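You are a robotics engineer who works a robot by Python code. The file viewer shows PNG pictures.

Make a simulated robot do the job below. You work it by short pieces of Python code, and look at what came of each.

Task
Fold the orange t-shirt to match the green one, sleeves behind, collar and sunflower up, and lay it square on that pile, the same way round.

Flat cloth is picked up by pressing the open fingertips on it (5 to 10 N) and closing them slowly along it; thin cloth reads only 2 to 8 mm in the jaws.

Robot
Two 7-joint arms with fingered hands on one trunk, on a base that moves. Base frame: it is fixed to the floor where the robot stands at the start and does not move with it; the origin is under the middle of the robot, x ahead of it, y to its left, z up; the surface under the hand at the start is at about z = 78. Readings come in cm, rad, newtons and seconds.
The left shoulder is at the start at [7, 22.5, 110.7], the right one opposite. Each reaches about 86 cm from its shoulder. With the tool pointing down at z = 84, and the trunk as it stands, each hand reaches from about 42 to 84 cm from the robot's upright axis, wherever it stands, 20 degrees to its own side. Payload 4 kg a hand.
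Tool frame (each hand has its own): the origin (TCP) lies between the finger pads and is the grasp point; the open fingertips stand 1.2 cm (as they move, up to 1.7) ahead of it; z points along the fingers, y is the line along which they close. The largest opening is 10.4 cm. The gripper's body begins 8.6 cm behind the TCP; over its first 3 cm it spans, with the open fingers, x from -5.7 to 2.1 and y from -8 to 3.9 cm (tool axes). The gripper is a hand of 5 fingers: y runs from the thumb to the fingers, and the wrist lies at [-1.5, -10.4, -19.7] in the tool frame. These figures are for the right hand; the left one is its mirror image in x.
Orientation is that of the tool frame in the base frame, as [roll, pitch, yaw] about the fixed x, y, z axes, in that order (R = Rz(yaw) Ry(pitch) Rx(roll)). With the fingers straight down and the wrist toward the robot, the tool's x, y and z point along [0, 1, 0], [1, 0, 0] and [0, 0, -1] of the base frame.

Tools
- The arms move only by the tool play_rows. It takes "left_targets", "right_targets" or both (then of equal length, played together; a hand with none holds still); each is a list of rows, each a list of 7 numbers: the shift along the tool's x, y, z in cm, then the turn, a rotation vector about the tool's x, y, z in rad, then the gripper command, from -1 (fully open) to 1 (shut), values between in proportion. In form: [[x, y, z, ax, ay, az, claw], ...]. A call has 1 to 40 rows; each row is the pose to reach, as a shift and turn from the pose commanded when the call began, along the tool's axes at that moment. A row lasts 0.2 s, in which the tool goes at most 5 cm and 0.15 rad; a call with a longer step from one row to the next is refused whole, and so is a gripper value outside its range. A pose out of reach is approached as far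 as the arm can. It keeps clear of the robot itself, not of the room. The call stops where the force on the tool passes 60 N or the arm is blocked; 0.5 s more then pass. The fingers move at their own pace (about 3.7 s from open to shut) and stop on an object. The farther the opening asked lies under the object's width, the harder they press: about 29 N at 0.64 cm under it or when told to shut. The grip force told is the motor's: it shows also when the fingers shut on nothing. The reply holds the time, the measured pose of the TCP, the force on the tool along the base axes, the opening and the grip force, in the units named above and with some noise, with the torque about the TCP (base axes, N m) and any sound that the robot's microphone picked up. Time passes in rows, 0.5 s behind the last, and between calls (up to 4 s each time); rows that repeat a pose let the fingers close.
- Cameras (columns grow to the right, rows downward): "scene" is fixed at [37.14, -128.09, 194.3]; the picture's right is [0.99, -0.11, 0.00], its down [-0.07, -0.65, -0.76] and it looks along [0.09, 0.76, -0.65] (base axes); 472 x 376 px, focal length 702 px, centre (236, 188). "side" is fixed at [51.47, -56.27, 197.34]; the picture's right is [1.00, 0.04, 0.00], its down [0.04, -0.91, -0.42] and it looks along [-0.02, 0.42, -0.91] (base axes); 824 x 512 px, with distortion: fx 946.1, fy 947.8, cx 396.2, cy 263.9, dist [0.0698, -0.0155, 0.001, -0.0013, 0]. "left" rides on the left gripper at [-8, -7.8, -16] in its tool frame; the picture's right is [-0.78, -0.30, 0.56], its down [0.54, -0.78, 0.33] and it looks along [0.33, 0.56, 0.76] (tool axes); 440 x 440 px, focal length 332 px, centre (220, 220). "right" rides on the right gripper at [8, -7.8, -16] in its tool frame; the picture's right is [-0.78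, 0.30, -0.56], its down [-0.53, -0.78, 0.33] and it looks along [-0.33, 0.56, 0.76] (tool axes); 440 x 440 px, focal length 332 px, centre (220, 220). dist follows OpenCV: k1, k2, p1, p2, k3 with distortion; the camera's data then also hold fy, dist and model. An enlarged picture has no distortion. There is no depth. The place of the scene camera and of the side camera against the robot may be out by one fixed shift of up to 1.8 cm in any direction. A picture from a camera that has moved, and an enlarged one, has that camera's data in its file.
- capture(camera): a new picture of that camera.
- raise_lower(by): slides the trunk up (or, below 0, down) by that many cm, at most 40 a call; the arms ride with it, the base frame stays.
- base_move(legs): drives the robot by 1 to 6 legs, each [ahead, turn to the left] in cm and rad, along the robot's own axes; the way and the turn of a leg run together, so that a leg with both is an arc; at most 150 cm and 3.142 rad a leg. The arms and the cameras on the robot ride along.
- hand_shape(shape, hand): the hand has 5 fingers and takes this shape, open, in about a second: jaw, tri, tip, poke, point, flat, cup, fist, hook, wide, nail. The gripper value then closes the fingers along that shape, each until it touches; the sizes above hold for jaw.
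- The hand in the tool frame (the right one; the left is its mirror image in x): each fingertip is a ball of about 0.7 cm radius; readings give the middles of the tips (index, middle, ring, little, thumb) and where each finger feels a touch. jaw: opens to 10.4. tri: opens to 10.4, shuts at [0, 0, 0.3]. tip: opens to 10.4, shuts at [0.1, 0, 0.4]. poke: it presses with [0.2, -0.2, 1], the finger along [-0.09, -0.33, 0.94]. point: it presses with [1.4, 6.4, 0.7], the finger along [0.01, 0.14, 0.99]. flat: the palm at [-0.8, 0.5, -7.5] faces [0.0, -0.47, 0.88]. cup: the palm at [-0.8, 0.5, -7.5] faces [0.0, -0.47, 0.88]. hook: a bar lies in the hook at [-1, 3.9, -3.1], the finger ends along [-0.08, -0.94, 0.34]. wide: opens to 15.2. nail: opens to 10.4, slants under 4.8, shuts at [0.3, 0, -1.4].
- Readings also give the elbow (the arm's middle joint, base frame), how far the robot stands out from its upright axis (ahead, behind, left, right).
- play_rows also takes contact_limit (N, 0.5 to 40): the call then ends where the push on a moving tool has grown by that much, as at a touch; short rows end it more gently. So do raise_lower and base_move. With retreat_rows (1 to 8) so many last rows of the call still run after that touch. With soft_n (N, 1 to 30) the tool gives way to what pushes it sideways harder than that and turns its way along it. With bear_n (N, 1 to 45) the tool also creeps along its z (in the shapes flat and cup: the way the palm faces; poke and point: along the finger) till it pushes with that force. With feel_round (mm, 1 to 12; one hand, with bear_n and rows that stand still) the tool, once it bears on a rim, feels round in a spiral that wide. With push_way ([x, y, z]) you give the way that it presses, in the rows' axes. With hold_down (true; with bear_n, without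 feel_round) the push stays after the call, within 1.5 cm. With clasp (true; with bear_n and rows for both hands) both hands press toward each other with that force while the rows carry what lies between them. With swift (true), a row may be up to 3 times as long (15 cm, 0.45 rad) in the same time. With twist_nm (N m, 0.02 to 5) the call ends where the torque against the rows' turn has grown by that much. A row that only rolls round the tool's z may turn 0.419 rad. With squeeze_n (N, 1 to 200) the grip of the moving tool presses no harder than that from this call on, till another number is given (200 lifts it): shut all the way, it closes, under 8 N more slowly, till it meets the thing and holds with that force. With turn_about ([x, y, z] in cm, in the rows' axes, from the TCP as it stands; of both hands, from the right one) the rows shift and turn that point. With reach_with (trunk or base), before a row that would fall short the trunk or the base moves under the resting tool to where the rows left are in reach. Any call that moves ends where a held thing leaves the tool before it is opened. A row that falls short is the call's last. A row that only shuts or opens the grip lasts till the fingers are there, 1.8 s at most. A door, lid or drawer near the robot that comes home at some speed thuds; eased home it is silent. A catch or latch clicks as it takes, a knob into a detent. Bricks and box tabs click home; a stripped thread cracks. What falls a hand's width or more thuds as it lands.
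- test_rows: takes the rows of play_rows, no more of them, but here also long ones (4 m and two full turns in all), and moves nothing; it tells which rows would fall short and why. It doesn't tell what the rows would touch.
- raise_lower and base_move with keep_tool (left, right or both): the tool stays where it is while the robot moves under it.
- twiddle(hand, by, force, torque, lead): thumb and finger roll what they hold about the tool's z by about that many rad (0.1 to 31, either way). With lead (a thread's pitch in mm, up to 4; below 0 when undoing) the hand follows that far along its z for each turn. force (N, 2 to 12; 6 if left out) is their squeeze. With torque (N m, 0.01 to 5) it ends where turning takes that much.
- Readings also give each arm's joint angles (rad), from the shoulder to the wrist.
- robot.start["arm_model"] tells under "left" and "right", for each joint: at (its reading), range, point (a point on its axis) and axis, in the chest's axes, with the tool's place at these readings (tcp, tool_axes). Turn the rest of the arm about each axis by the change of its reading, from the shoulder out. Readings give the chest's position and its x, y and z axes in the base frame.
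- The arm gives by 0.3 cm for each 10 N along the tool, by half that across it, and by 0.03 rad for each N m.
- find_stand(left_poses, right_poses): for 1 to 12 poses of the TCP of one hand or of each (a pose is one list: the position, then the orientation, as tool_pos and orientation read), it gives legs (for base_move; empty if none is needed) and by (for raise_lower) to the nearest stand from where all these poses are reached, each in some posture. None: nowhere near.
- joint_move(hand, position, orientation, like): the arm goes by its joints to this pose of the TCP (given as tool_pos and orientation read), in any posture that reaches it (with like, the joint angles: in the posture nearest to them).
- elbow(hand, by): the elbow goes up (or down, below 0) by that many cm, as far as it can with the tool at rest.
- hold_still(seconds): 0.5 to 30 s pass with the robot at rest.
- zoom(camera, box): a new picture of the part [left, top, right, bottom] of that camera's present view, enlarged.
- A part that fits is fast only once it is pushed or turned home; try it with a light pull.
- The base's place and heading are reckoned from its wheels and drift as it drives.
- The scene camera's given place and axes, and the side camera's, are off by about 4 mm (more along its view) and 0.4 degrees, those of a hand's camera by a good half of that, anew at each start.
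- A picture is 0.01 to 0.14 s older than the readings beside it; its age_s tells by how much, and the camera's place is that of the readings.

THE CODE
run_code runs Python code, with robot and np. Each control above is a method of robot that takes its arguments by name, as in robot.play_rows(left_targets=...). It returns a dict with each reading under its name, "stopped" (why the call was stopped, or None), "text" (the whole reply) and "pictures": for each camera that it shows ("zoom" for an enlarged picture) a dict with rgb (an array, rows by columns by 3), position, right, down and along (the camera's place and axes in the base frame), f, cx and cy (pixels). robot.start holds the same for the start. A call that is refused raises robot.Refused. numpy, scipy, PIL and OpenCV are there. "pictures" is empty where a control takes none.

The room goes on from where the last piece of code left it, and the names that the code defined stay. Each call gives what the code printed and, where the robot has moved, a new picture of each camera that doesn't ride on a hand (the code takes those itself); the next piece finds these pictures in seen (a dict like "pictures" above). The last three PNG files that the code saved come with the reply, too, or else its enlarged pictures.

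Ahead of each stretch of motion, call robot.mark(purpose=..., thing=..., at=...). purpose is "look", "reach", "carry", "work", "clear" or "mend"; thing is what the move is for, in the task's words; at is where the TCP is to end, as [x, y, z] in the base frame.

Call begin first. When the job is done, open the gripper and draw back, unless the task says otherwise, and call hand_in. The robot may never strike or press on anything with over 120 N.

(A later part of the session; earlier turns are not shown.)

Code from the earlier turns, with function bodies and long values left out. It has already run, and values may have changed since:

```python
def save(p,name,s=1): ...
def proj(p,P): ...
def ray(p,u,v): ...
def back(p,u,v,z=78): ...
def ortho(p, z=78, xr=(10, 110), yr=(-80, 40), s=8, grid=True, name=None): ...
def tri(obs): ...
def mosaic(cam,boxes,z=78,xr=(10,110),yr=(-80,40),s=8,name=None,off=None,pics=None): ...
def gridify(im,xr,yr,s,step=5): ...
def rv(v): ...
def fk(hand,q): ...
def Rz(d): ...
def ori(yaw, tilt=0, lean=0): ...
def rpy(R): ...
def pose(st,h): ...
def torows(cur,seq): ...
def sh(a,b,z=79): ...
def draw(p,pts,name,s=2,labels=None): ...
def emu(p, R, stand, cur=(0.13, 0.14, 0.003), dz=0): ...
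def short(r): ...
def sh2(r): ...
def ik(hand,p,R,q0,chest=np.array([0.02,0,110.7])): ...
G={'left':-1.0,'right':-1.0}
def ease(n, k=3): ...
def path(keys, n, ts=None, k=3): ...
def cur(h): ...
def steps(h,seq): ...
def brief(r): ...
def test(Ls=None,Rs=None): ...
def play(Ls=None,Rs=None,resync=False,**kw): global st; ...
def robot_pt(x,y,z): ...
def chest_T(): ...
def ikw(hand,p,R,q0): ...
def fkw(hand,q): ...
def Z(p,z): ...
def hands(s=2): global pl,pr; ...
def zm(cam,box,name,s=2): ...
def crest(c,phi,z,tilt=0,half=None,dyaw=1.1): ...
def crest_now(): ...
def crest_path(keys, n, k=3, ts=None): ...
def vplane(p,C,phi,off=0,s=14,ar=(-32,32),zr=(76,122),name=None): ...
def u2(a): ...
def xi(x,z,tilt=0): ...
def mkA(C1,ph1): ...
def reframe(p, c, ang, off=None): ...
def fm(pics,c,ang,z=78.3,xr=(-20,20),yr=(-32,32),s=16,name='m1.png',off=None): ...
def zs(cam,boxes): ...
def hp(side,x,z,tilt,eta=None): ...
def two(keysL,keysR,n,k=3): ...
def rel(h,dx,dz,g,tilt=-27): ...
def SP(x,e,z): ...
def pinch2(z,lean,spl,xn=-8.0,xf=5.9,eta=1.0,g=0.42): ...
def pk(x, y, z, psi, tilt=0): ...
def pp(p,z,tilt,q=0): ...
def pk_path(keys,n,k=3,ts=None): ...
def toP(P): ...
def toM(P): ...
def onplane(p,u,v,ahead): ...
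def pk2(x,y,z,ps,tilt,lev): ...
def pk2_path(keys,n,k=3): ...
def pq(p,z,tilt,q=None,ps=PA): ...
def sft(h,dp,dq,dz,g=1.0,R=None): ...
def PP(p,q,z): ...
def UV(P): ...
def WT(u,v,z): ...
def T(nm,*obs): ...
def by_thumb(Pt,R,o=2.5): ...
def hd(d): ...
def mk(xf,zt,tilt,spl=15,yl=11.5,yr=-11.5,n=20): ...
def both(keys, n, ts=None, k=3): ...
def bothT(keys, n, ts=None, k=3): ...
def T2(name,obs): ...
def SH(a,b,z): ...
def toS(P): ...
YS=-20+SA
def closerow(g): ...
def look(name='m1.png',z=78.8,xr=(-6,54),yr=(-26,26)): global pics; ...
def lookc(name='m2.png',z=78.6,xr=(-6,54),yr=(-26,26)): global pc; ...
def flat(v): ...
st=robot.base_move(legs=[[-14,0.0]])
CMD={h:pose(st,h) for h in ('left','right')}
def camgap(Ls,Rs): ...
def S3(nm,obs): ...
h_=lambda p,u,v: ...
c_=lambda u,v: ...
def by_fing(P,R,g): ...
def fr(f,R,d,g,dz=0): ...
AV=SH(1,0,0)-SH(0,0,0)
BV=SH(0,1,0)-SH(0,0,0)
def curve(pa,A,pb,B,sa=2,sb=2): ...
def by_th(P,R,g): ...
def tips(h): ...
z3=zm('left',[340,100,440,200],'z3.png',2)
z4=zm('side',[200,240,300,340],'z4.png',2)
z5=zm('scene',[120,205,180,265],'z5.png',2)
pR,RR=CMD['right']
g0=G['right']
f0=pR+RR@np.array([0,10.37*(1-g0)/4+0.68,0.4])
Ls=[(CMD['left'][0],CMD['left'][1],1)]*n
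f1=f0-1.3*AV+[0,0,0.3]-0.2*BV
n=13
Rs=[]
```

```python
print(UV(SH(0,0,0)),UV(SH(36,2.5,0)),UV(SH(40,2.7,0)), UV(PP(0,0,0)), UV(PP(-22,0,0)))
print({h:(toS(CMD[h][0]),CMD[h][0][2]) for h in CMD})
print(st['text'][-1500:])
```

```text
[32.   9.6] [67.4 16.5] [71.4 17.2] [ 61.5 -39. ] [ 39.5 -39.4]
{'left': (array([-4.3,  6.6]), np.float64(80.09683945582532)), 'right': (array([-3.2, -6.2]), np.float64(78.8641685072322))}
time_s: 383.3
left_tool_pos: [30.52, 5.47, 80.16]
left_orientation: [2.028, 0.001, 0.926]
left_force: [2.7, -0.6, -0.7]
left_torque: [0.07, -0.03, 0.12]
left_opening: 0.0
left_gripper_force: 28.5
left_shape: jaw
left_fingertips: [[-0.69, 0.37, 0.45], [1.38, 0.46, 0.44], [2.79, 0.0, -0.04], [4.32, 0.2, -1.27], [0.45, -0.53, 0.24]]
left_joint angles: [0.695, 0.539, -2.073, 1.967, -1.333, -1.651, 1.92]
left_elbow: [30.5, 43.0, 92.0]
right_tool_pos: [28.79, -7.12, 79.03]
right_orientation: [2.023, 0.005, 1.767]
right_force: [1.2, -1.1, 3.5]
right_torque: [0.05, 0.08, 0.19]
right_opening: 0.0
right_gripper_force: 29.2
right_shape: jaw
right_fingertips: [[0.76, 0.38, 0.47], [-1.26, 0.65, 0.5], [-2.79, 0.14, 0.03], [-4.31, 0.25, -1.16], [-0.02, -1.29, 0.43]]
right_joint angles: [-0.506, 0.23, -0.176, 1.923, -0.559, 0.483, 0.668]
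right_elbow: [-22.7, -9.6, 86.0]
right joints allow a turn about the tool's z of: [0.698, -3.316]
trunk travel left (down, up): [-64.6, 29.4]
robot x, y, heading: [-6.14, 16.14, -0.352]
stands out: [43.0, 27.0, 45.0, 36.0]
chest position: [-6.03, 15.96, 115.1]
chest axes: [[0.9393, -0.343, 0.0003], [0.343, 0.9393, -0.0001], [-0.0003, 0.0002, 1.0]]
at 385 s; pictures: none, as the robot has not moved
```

```python
def O2(h,yaw,tilt,splay,lean):
    return ori(yaw-splay,tilt,lean) if h=='left' else ori(yaw+splay,tilt,-lean)
YA=YS+3
def SA2(a,w,z,db=0):
    # point on the strip axis (b=0.8+0.05a, hem centre a bit right) shifted w across
    c=SH(a,0.55+0.05*a+db,z); d=u2(YA+90); return c+np.r_[w*d,0]
def arc(keys,n,ts=None,k=3,g=1):
    KL=[(*CMD['left'],G['left'])]+[(SA2(a,6.3,z,db),O2('left',YA,t,s,l),g) for a,z,t,s,l,db in keys]
    KR=[(*CMD['right'],G['right'])]+[(SA2(a,-6.5,z,db),O2('right',YA,t,s,l),g) for a,z,t,s,l,db in keys]
    if ts is None:
        P=np.array([(a[0]+b[0])/2 for a,b in zip(KL,KR)]); d=np.linalg.norm(np.diff(P,axis=0),axis=1); ts=np.r_[0,np.cumsum(d)]/d.sum()
    return path(KL,n,ts,k),path(KR,n,ts,k)
keys=[(-1,85.5,56,23,4,0),(5,91.5,42,21,9,0),(12,95,28,19,13,0),(18,96,17,18,15,0),(25,94.5,6,17,16,0),(31,90.5,-3,16,17,0),(34.8,86,-8,15,17,0),(36,83.5,-10,15,17,0)]
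Ls,Rs=arc(keys,32)
print(camgap(Ls,Rs)); test(Ls,Rs)
```

```text
9.59268869284017
L steps (np.float64(1.85), 0.058)
R steps (np.float64(1.93), 0.058)
{'left hand would fall short': 'row 31, 32 (row 31: the arm is stretched; short by 0.8 cm and 0.017 rad; the last pose is in reach with the trunk moved by -10.0 cm; with reach_with the robot looks for a place from which the rows are in reach)', 'right hand would fall short': 'row 27, 28, 29, 30, 31, 32 (row 27: the arm is stretched; short by 1.3 cm and 0.017 rad; no clear posture reaches the last pose from here; it does with the base 20.0 cm ahead and 0.0 to the left; with reach_with the robot looks for a place from which the rows are in reach)'}
at 386 s; pictures: scene, side
```

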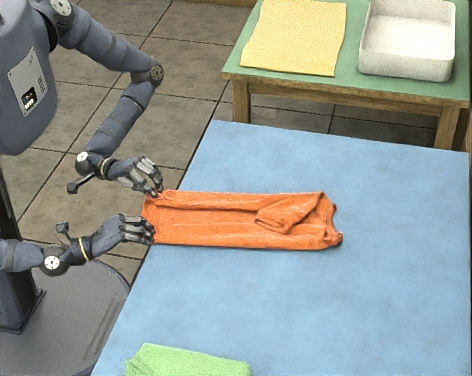

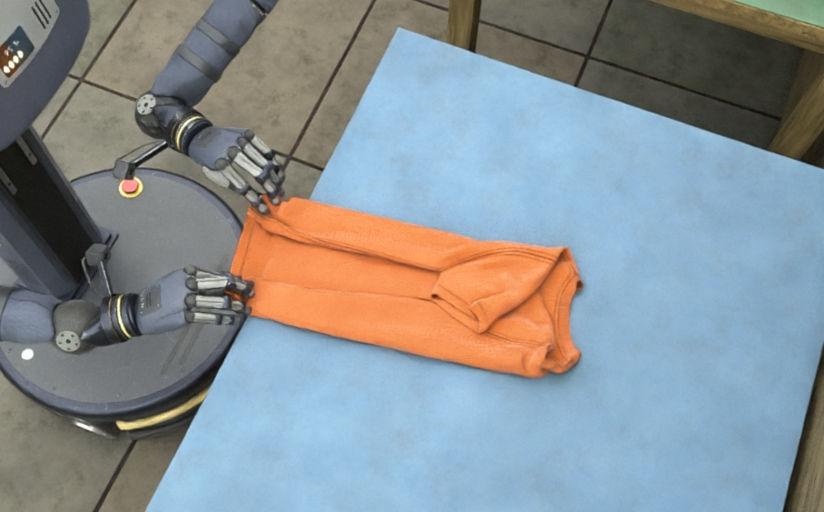

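```python
bx,by,bth=st['robot x, y, heading']
def tst_from(d,seqL,seqR,dz=0):
    off=np.r_[d*u2(np.degrees(bth)),dz]
    L=[(p-off,R,g) for p,R,g in seqL]; R_=[(p-off,R,g) for p,R,g in seqR]
    kw=dict(left_targets=torows(CMD['left'],L),right_targets=torows(CMD['right'],R_))
    return short(robot.test_rows(**kw))
for d in (14,17,20):
    off=np.r_[d*u2(np.degrees(bth)),0]
    sl=[(SA2(0,6.3,87)+off,O2('left',YA,54,23,5),1),(SA2(9,6.3,94)+off,O2('left',YA,32,20,12),1)]
    sr=[(SA2(0,-6.5,87)+off,O2('right',YA,54,23,5),1),(SA2(9,-6.5,94)+off,O2('right',YA,32,20,12),1)]
    for a,z,t,s,l in [(25,94.5,6,17,16),(31,90.5,-3,16,17),(36,83,-10,15,17),(38,83,0,24,8),(39,79.5,0,30,0),(38,90,10,28,0),(30,108,20,28,0)]:
        sl.append((SA2(a,6.3,z),O2('left',YA,t,s,l),1)); sr.append((SA2(a,-6.5,z),O2('right',YA,t,s,l),1))
    print(d,tst_from(d,sl,sr))
```

```text
14 ok
17 ok
20 ok
at 386 s; pictures: scene, side
```

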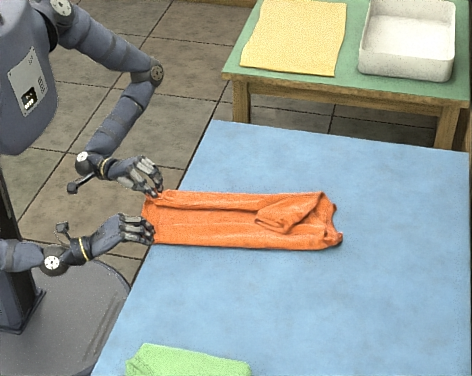

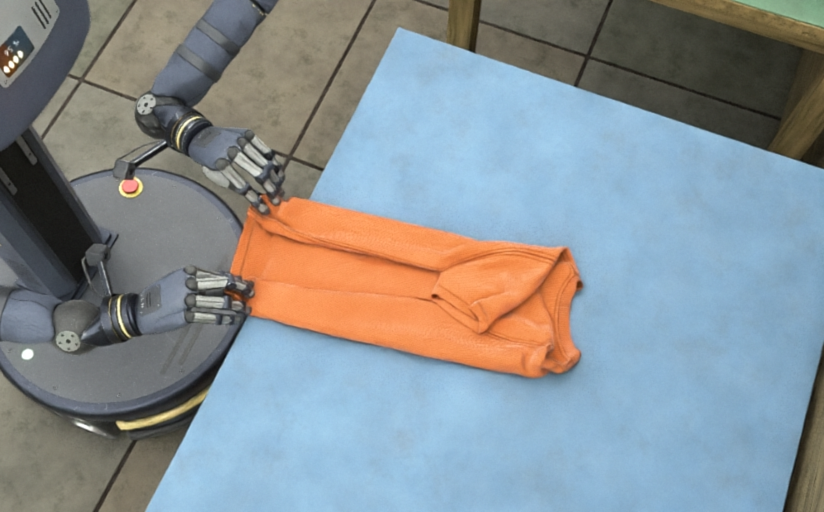

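```python
keys=[(-1.8,85,57,23,4,0.1),(3.5,91,42,21,9,0.6),(10,94.8,22,18,14,1.2)]
Ls,Rs=arc(keys,15)
print(camgap(Ls,Rs))
if test(Ls,Rs):
    robot.mark(purpose='work',thing='orange t-shirt (fold the hem half over onto the collar half)',at=list(map(float,SA2(36,-6.5,83))))
    play(Ls,Rs)
    print(st['left_elbow'],st['right_elbow'])
    hands(2)
```

```text
13.19300733573736
L steps (np.float64(1.85), 0.084)
R steps (np.float64(1.93), 0.084)
ok
{'stopped': None, 'time_s': 389.3, 'left_tool_pos': [44.62, 4.21, 94.89], 'left_force': [1.2, -1.2, -0.9], 'left_opening': 0.0, 'left_gripper_force': 28.7, 'right_tool_pos': [42.43, -8.33, 94.89], 'right_force': [0.6, 0.7, 0.0], 'right_opening': 0.0, 'right_gripper_force': 29.4}
wall 78.4
[38.0, 48.2, 109.9] [3.2, -36.5, 102.7]
at 390 s; pictures: scene, side, l.png, r.png
```

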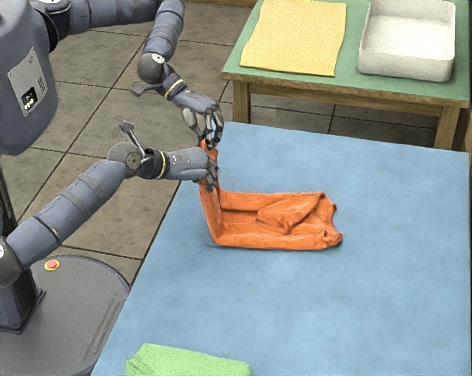

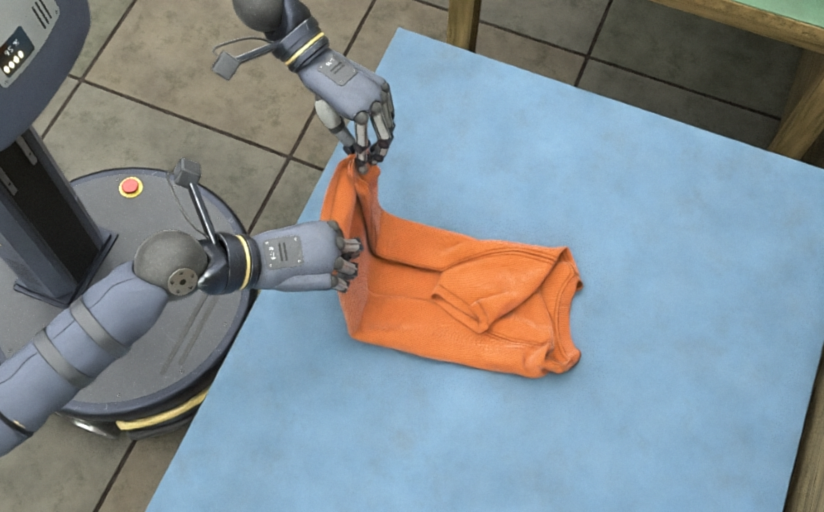

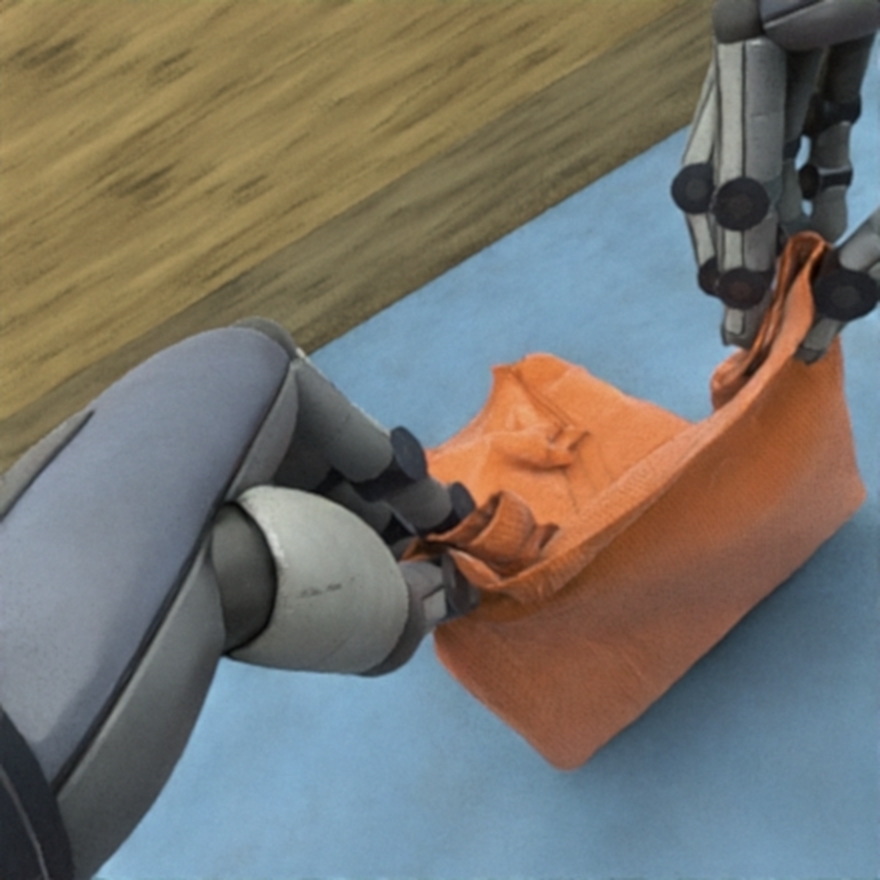

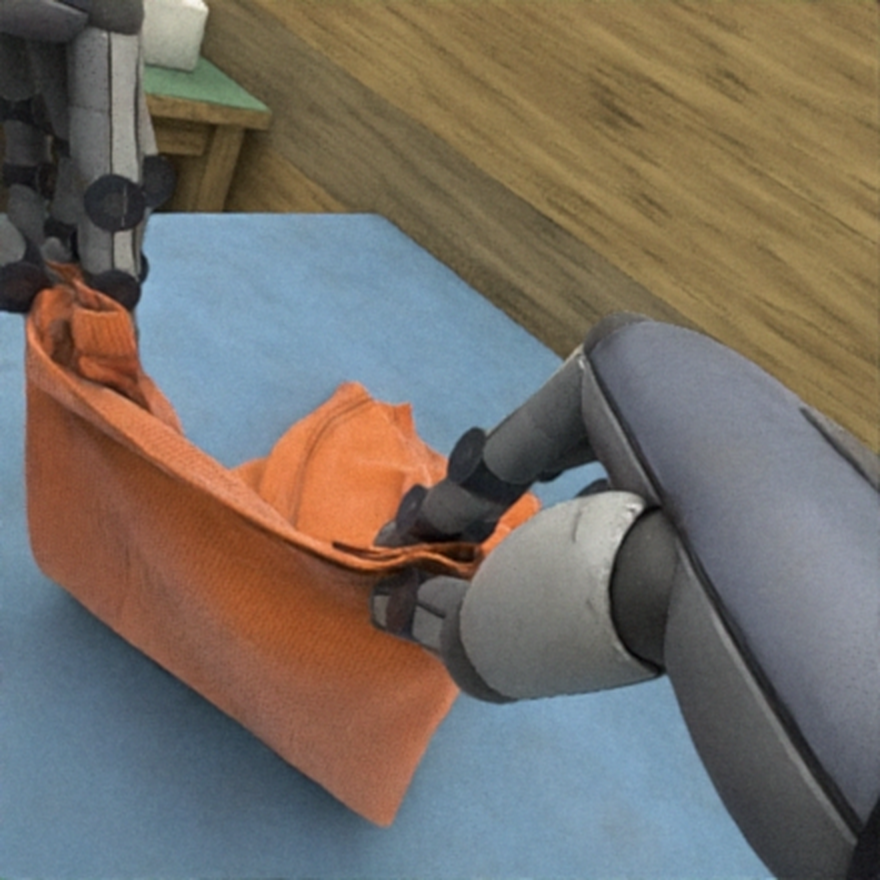

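```python
st=robot.base_move(legs=[[15,0]])
CMD={h:pose(st,h) for h in ('left','right')}
brief(st); print(st['robot x, y, heading'],{h:(toS(CMD[h][0]),CMD[h][0][2]) for h in CMD})
hands(2); look('m1.png',xr=(-4,50))
```

```text
{'stopped': None, 'time_s': 395.5, 'left_tool_pos': [58.86, -1.0, 94.82], 'left_force': [-0.1, -0.3, -1.6], 'left_opening': 0.0, 'left_gripper_force': 29.3, 'right_tool_pos': [56.68, -13.55, 94.77], 'right_force': [0.2, -0.1, 0.2], 'right_opening': 0.0, 'right_gripper_force': 28.6}
[8.31, 10.81, -0.346] {'left': (array([24.6,  6.6]), np.float64(94.82)), 'right': (array([25.3, -6.1]), np.float64(94.77))}
at 397 s; pictures: scene, side, l.png, r.png, m1.png
```

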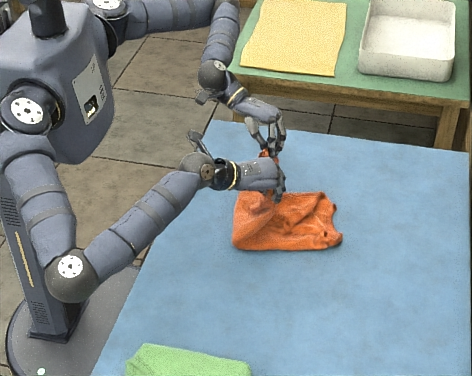

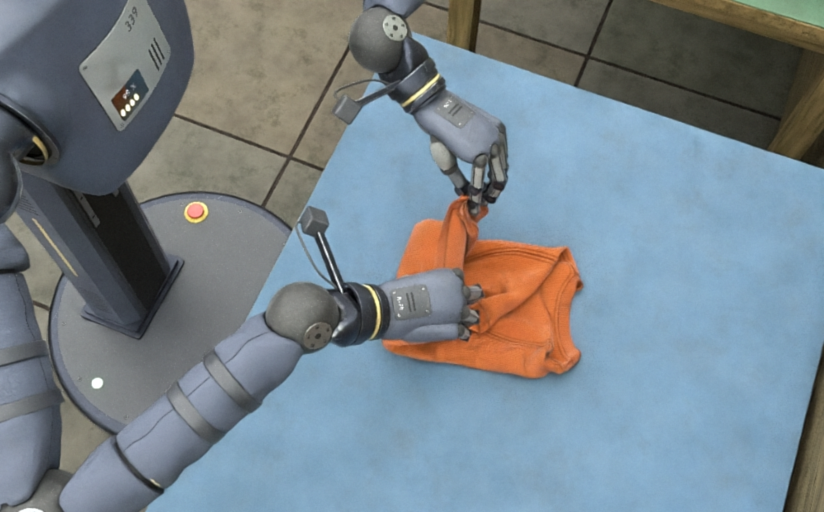

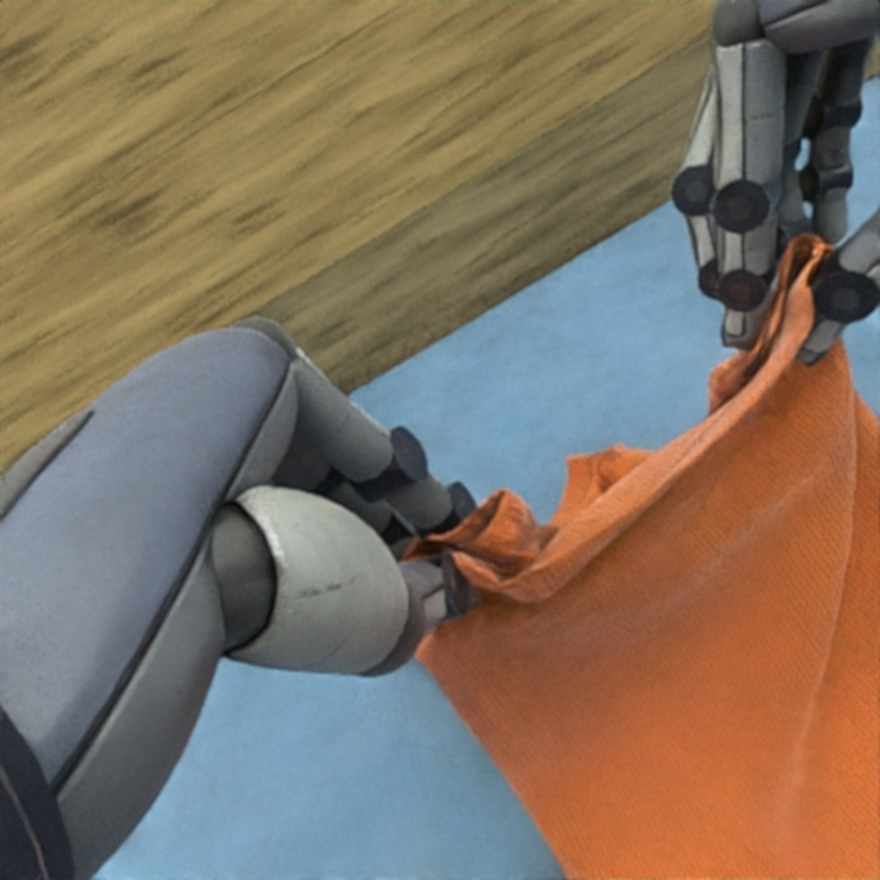

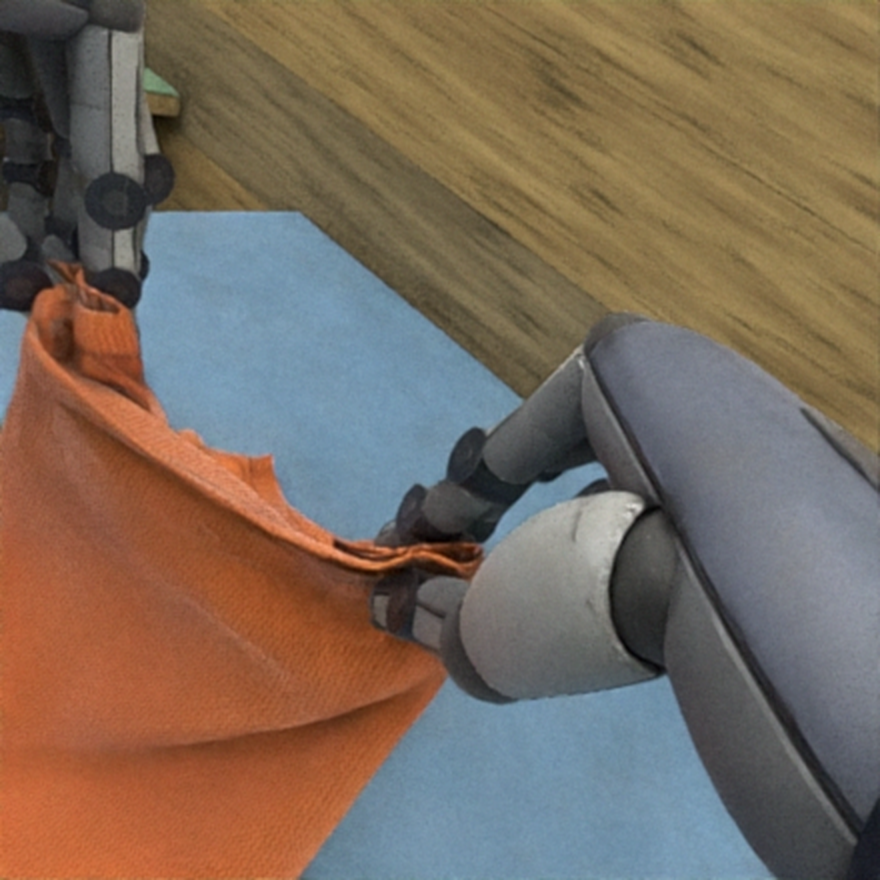

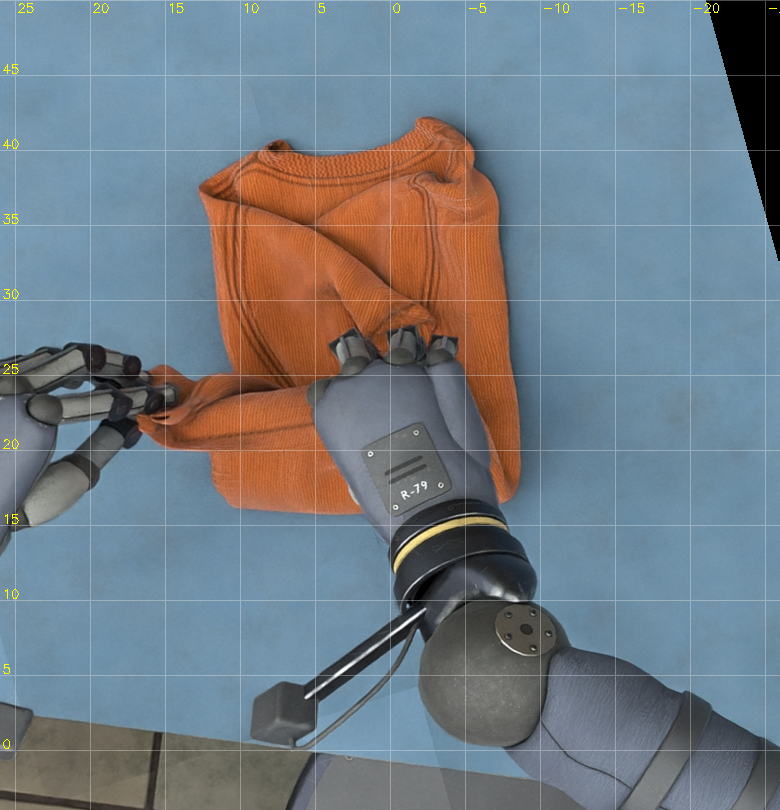

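```python
keys=[(30,91.6,8,17,15,-0.4),(33.7,87.4,-4,16,17,0.1),(35.4,83.8,-10,15,17,0.2)]
Ls,Rs=arc(keys,13)
print(camgap(Ls,Rs))
if test(Ls,Rs):
    play(Ls,Rs)
    print(st['left_elbow'],st['right_elbow'])
    hands(2); look('m1.png',z=80,xr=(4,50))
```

```text
9.592688692840165
L steps (np.float64(1.6), 0.063)
R steps (np.float64(1.6), 0.064)
ok
{'stopped': None, 'time_s': 404.6, 'left_tool_pos': [69.38, -1.23, 83.91], 'left_force': [0.0, -1.1, 0.5], 'left_opening': 0.0, 'left_gripper_force': 29.3, 'right_tool_pos': [67.16, -13.8, 83.88], 'right_force': [0.6, 0.3, 0.5], 'right_opening': 0.0, 'right_gripper_force': 29.1}
wall 68.9
[54.4, 36.5, 109.9] [31.2, -31.8, 103.3]
at 406 s; pictures: scene, side, l.png, r.png, m1.png
```

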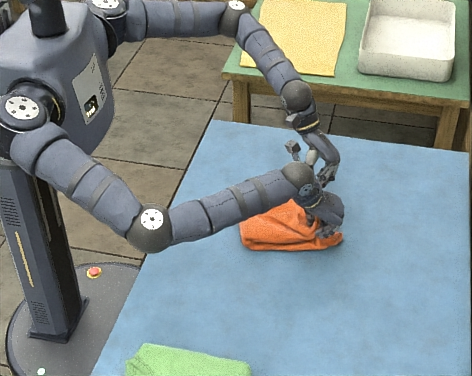

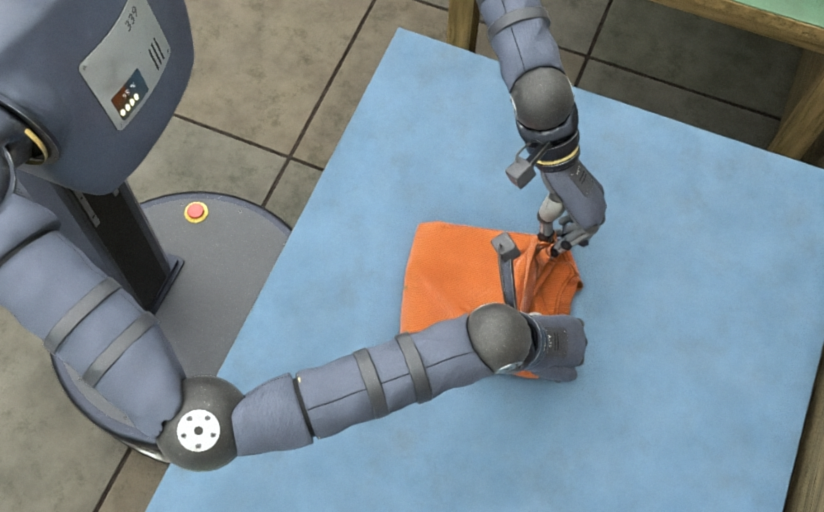

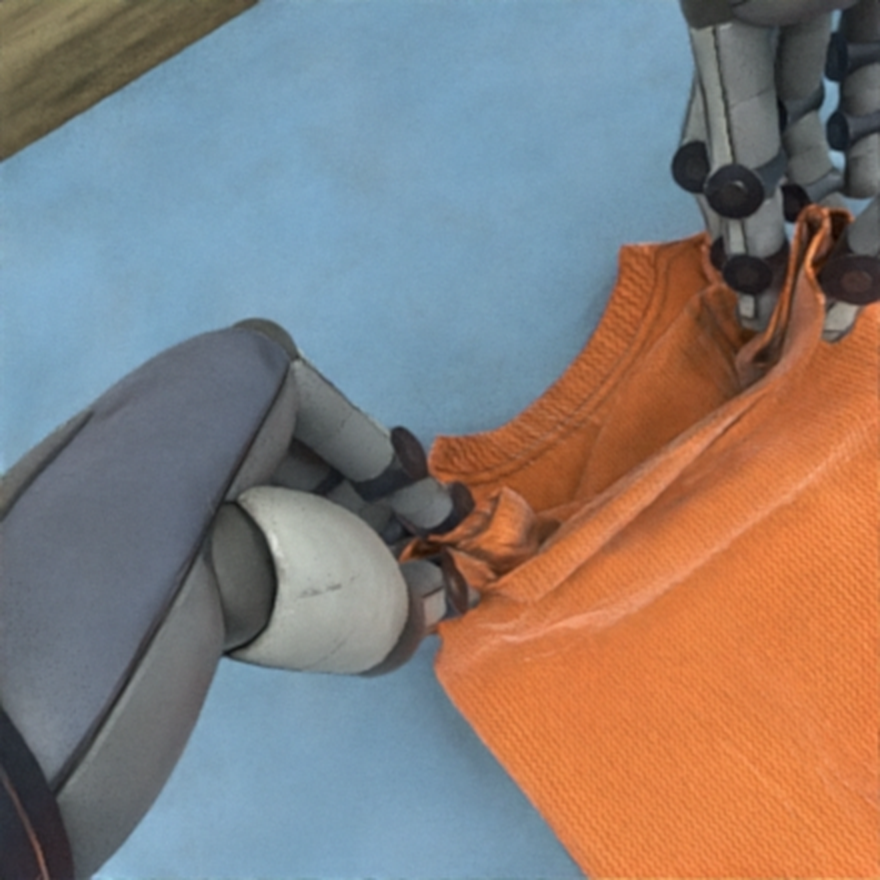

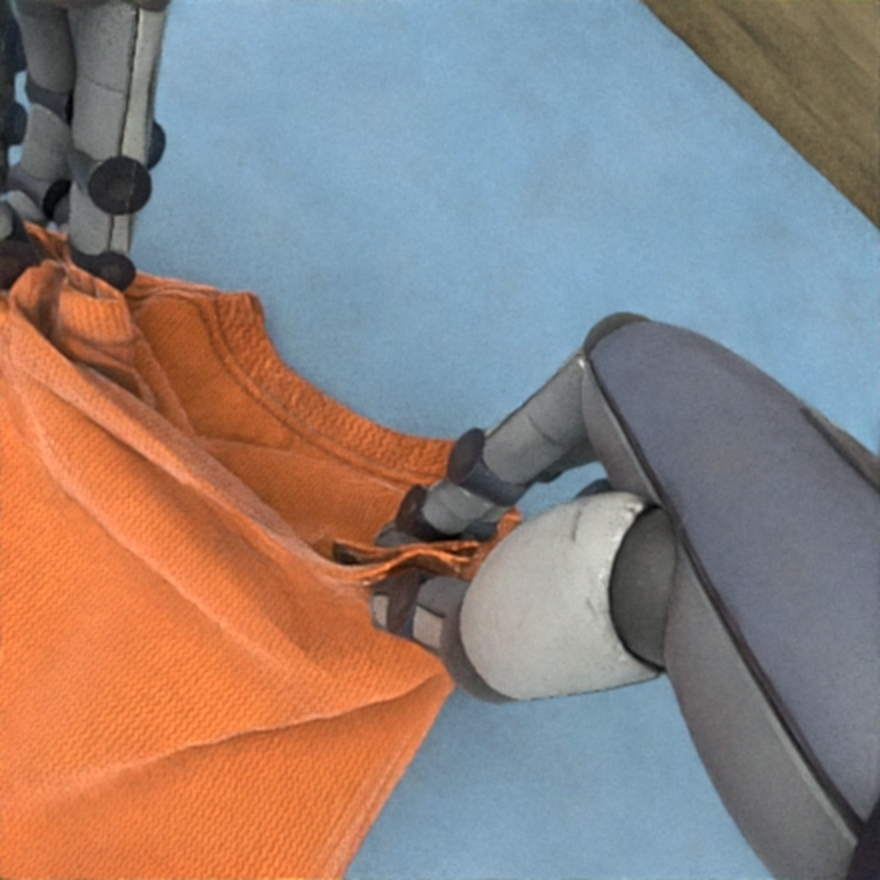

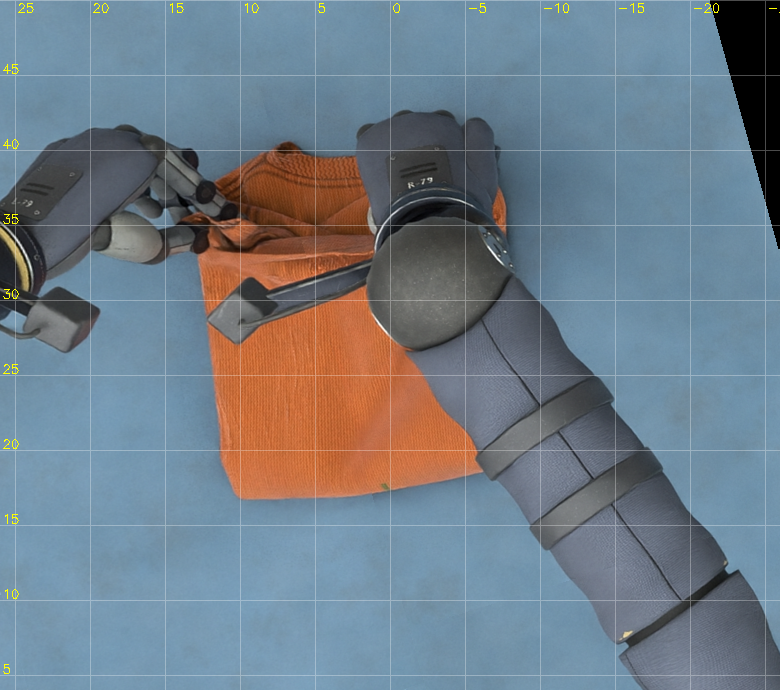

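```python
z1=zm('left',[200,80,440,330],'z1.png',2)
z2=zm('right',[0,100,250,350],'z2.png',2)
z3=zm('scene',[225,170,355,270],'z3.png',2)
```

```text
at 406 s; pictures: z1.png, z2.png, z3.png
```

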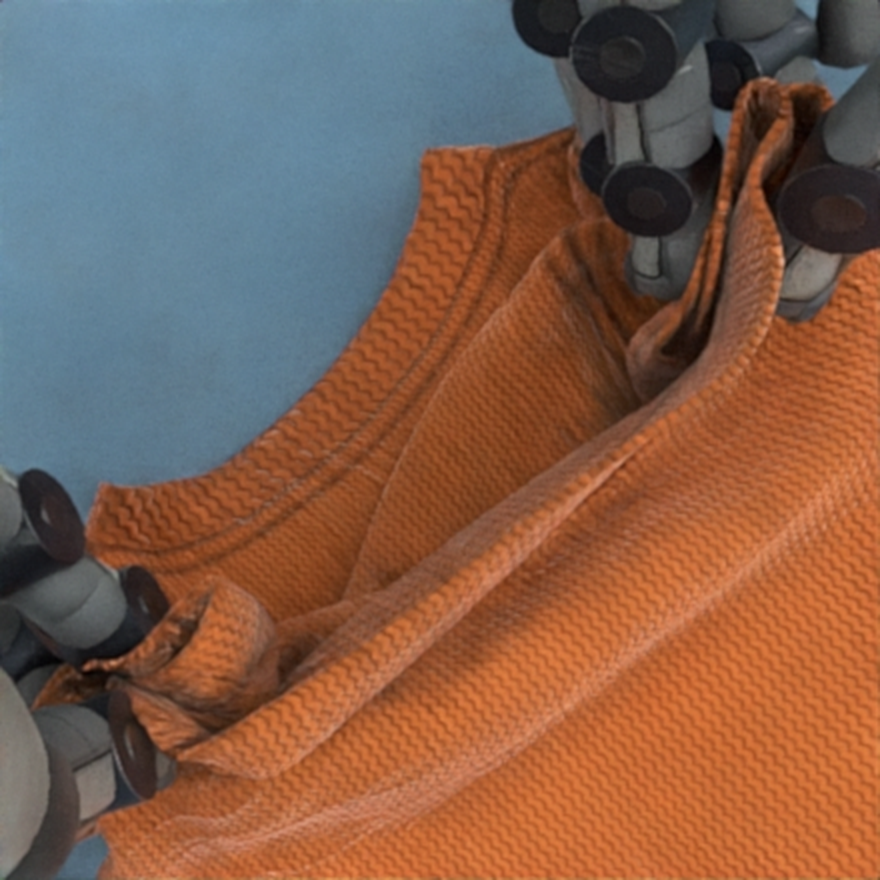

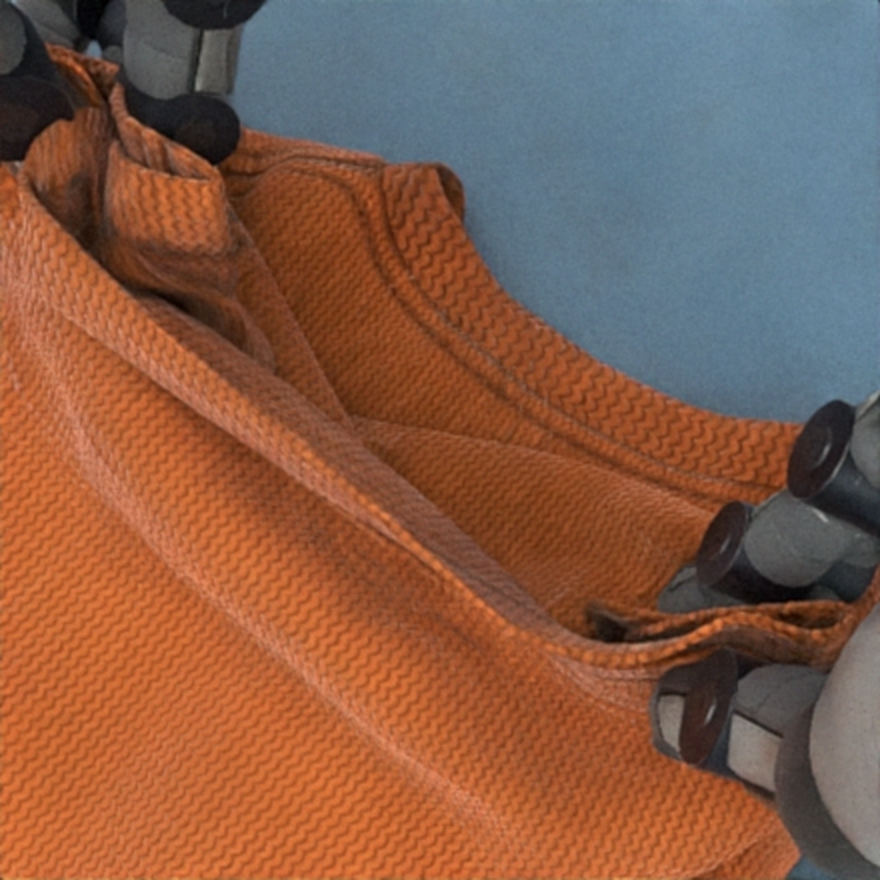

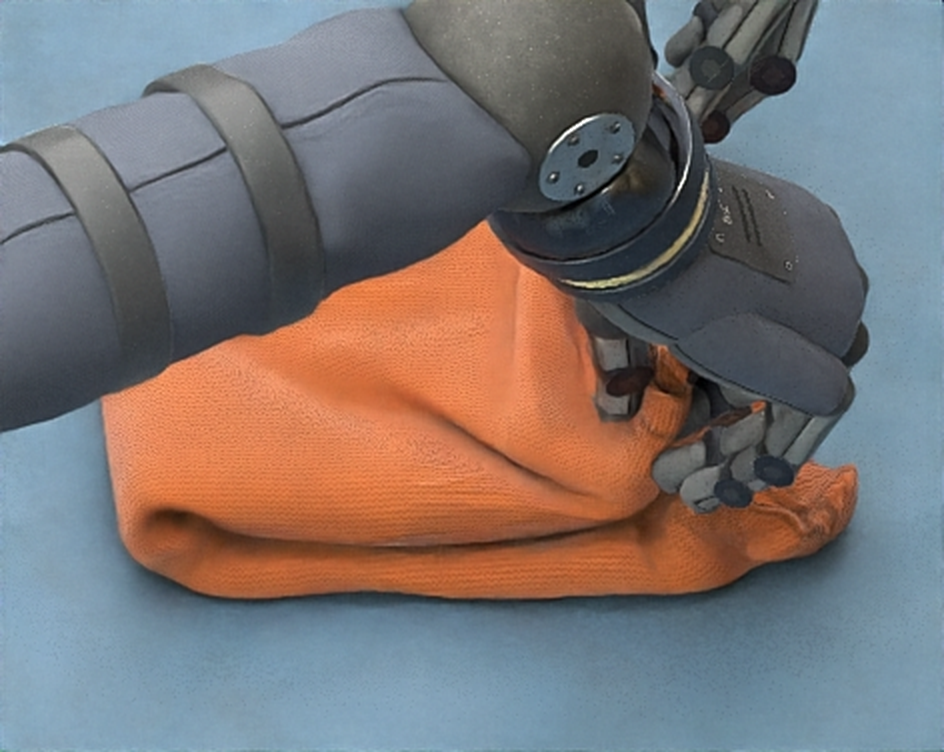

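```python
def thumb(h):
    p,R=CMD[h]; return p+R@np.array([0,-(10.37*(1-G[h])/4+0.75),0.28])
AV2=np.r_[u2(YA),0]; BV2=np.r_[u2(YA+90),0]
n=12; out={}
for h in ('left','right'):
    t0=thumb(h); S=[]
    for i in range(n):
        g=1-1.2*min(1,(i+1)/11)
        s=np.clip((i-2)/(n-3),0,1); s=s*s*(3-2*s)
        R=O2(h,YA,-10+4*s,15+5*s,17-5*s)
        S.append((by_th(t0+2.6*s*AV2+[0,0,-0.2*s+0.0],R,g),R,g))
    out[h]=S
    print(h,toS(t0),t0[2],toS(S[-1][0]),S[-1][0][2])
Ls,Rs=out['left'],out['right']
print(camgap(Ls,Rs))
if test(Ls,Rs):
    robot.mark(purpose='work',thing='hem of the orange t-shirt (let go and lay its edge flat)',at=list(map(float,Rs[-1][0])))
    play(Ls,Rs)
    for h in ('left','right'): print(np.array(tips(h)))
    hands(2); z3=zm('scene',[225,170,355,270],'z3.png',2)
```

```text
left [34.3  8.9] 83.66653875863403 [40.6  8. ] 83.3353353395905
right [35.  -4.1] 83.66653875863403 [41.1 -2.5] 83.3353353395905
6.227925652352734
L steps (np.float64(0.7), 0.025)
R steps (np.float64(0.7), 0.025)
ok
{'stopped': None, 'time_s': 408.8, 'left_tool_pos': [74.68, -3.24, 83.4], 'left_force': [1.0, -1.4, -0.4], 'left_opening': 6.19, 'left_gripper_force': 0.1, 'right_tool_pos': [72.82, -13.57, 83.53], 'right_force': [0.1, -0.2, -0.3], 'right_opening': 6.04, 'right_gripper_force': 0.1}
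wall 50.0
[[43.9  6.3 82.8]
 [44.4  7.8 82.3]
 [45.   9.5 82.4]
 [45.7 11.  83.3]
 [36.8  9.1 83.5]]
[[44.3 -0.4 82.9]
 [44.9 -2.  82.5]
 [45.7 -3.5 82.5]
 [46.6 -5.  83.3]
 [37.5 -4.1 83.6]]
at 409 s; pictures: scene, side, l.png, r.png, z3.png
```

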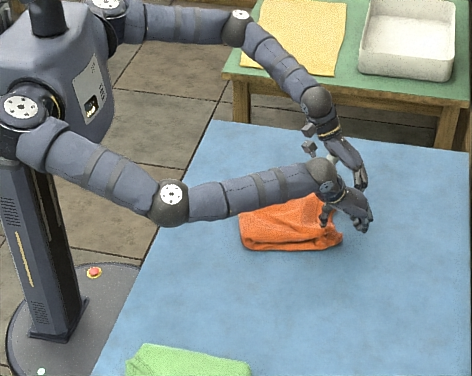

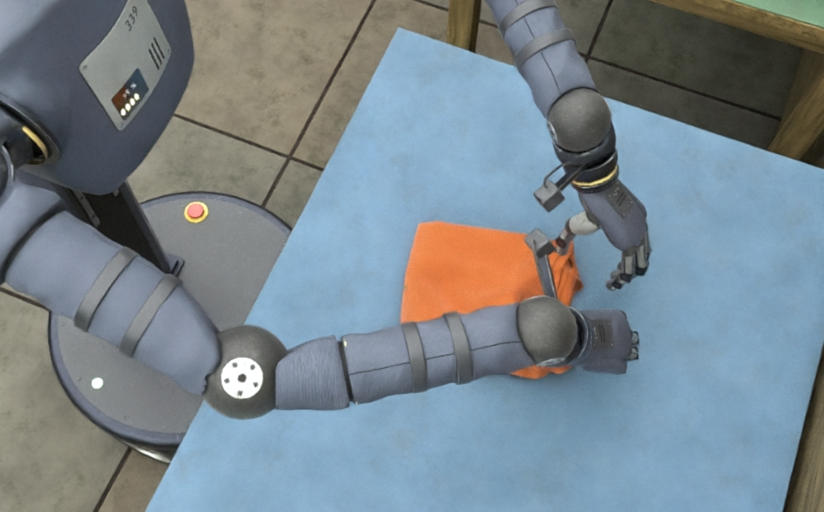

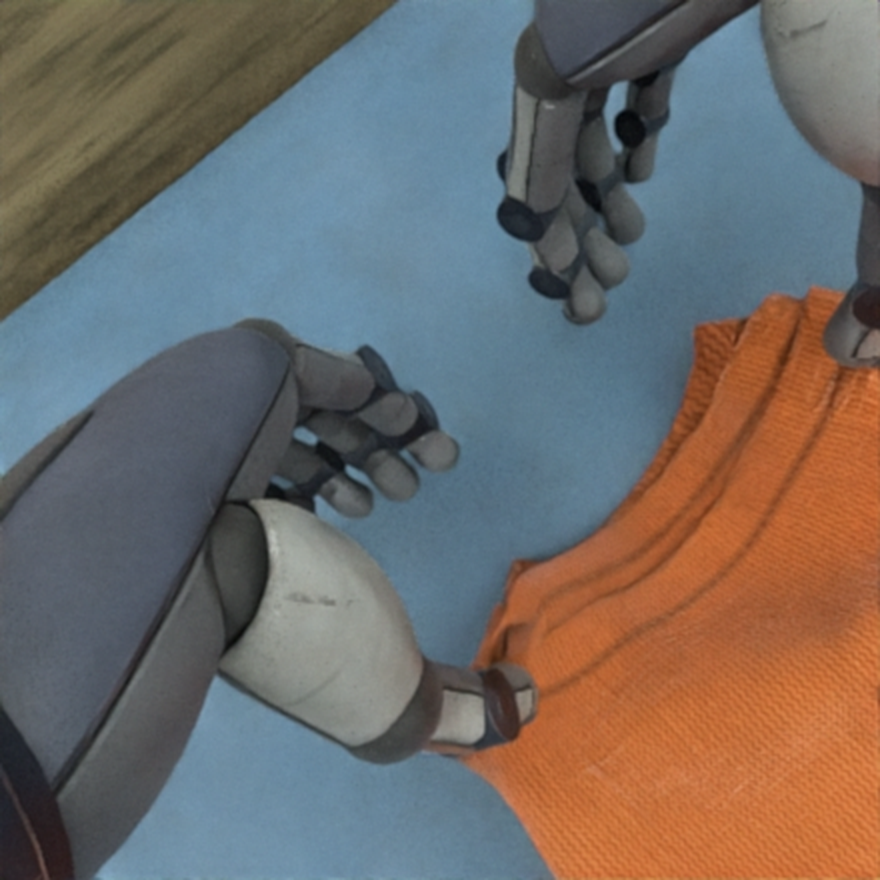

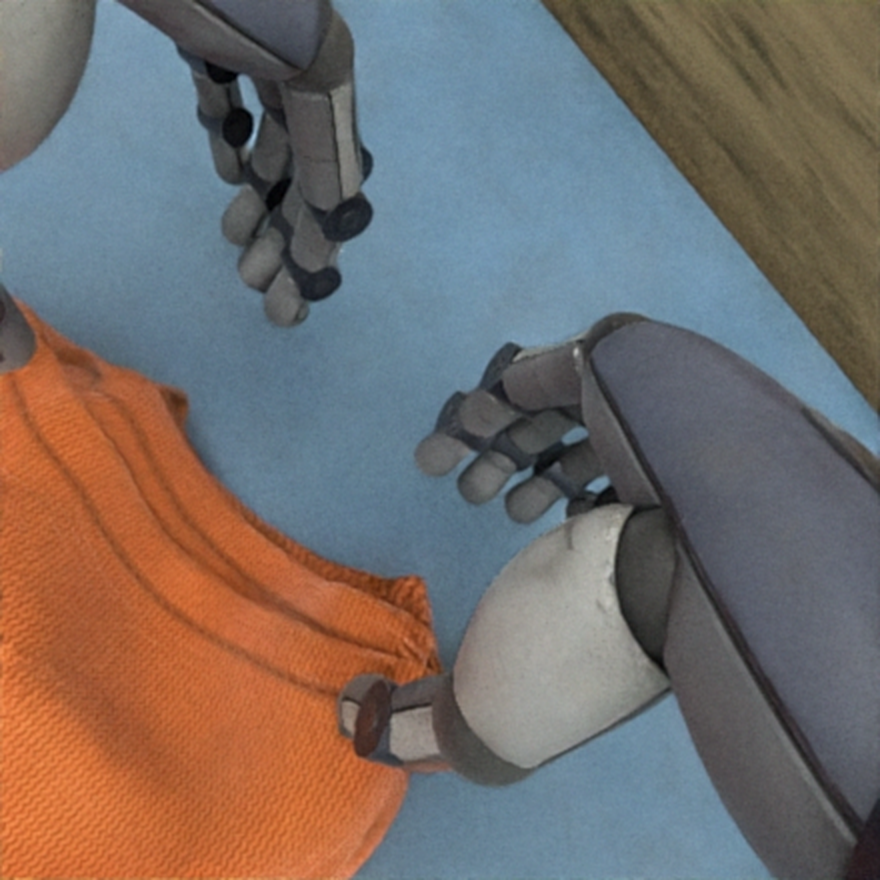

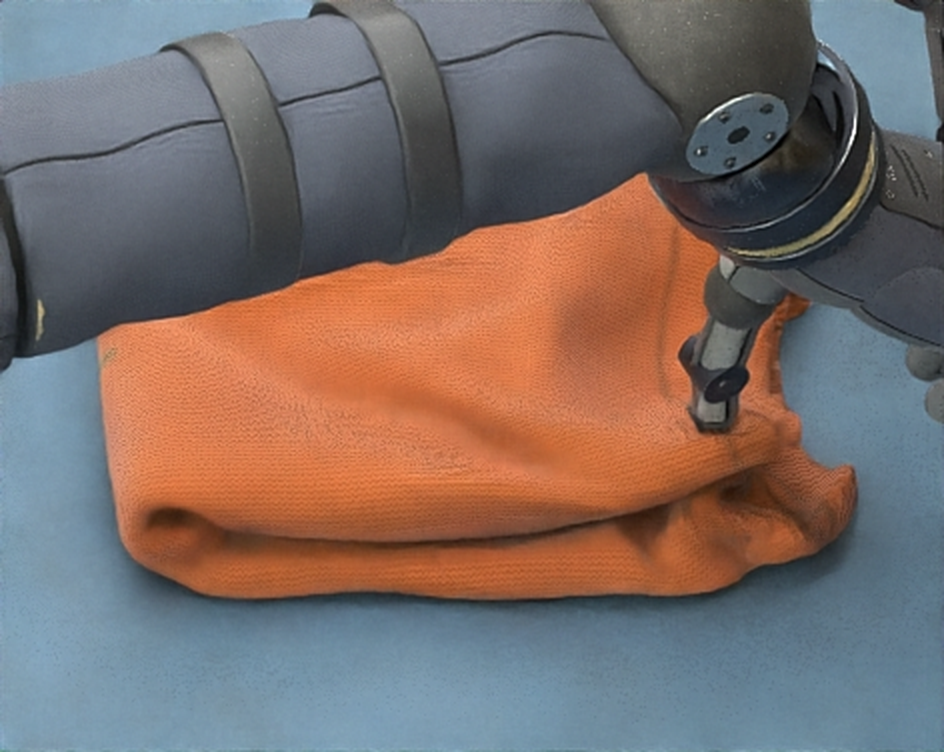

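```python
z1=zm('left',[210,120,440,400],'z1.png',2)
z2=zm('right',[0,130,260,420],'z2.png',2)
z3=zm('side',[490,200,640,390],'z3.png',2)
```

```text
at 409 s; pictures: z1.png, z2.png, z3.png
```

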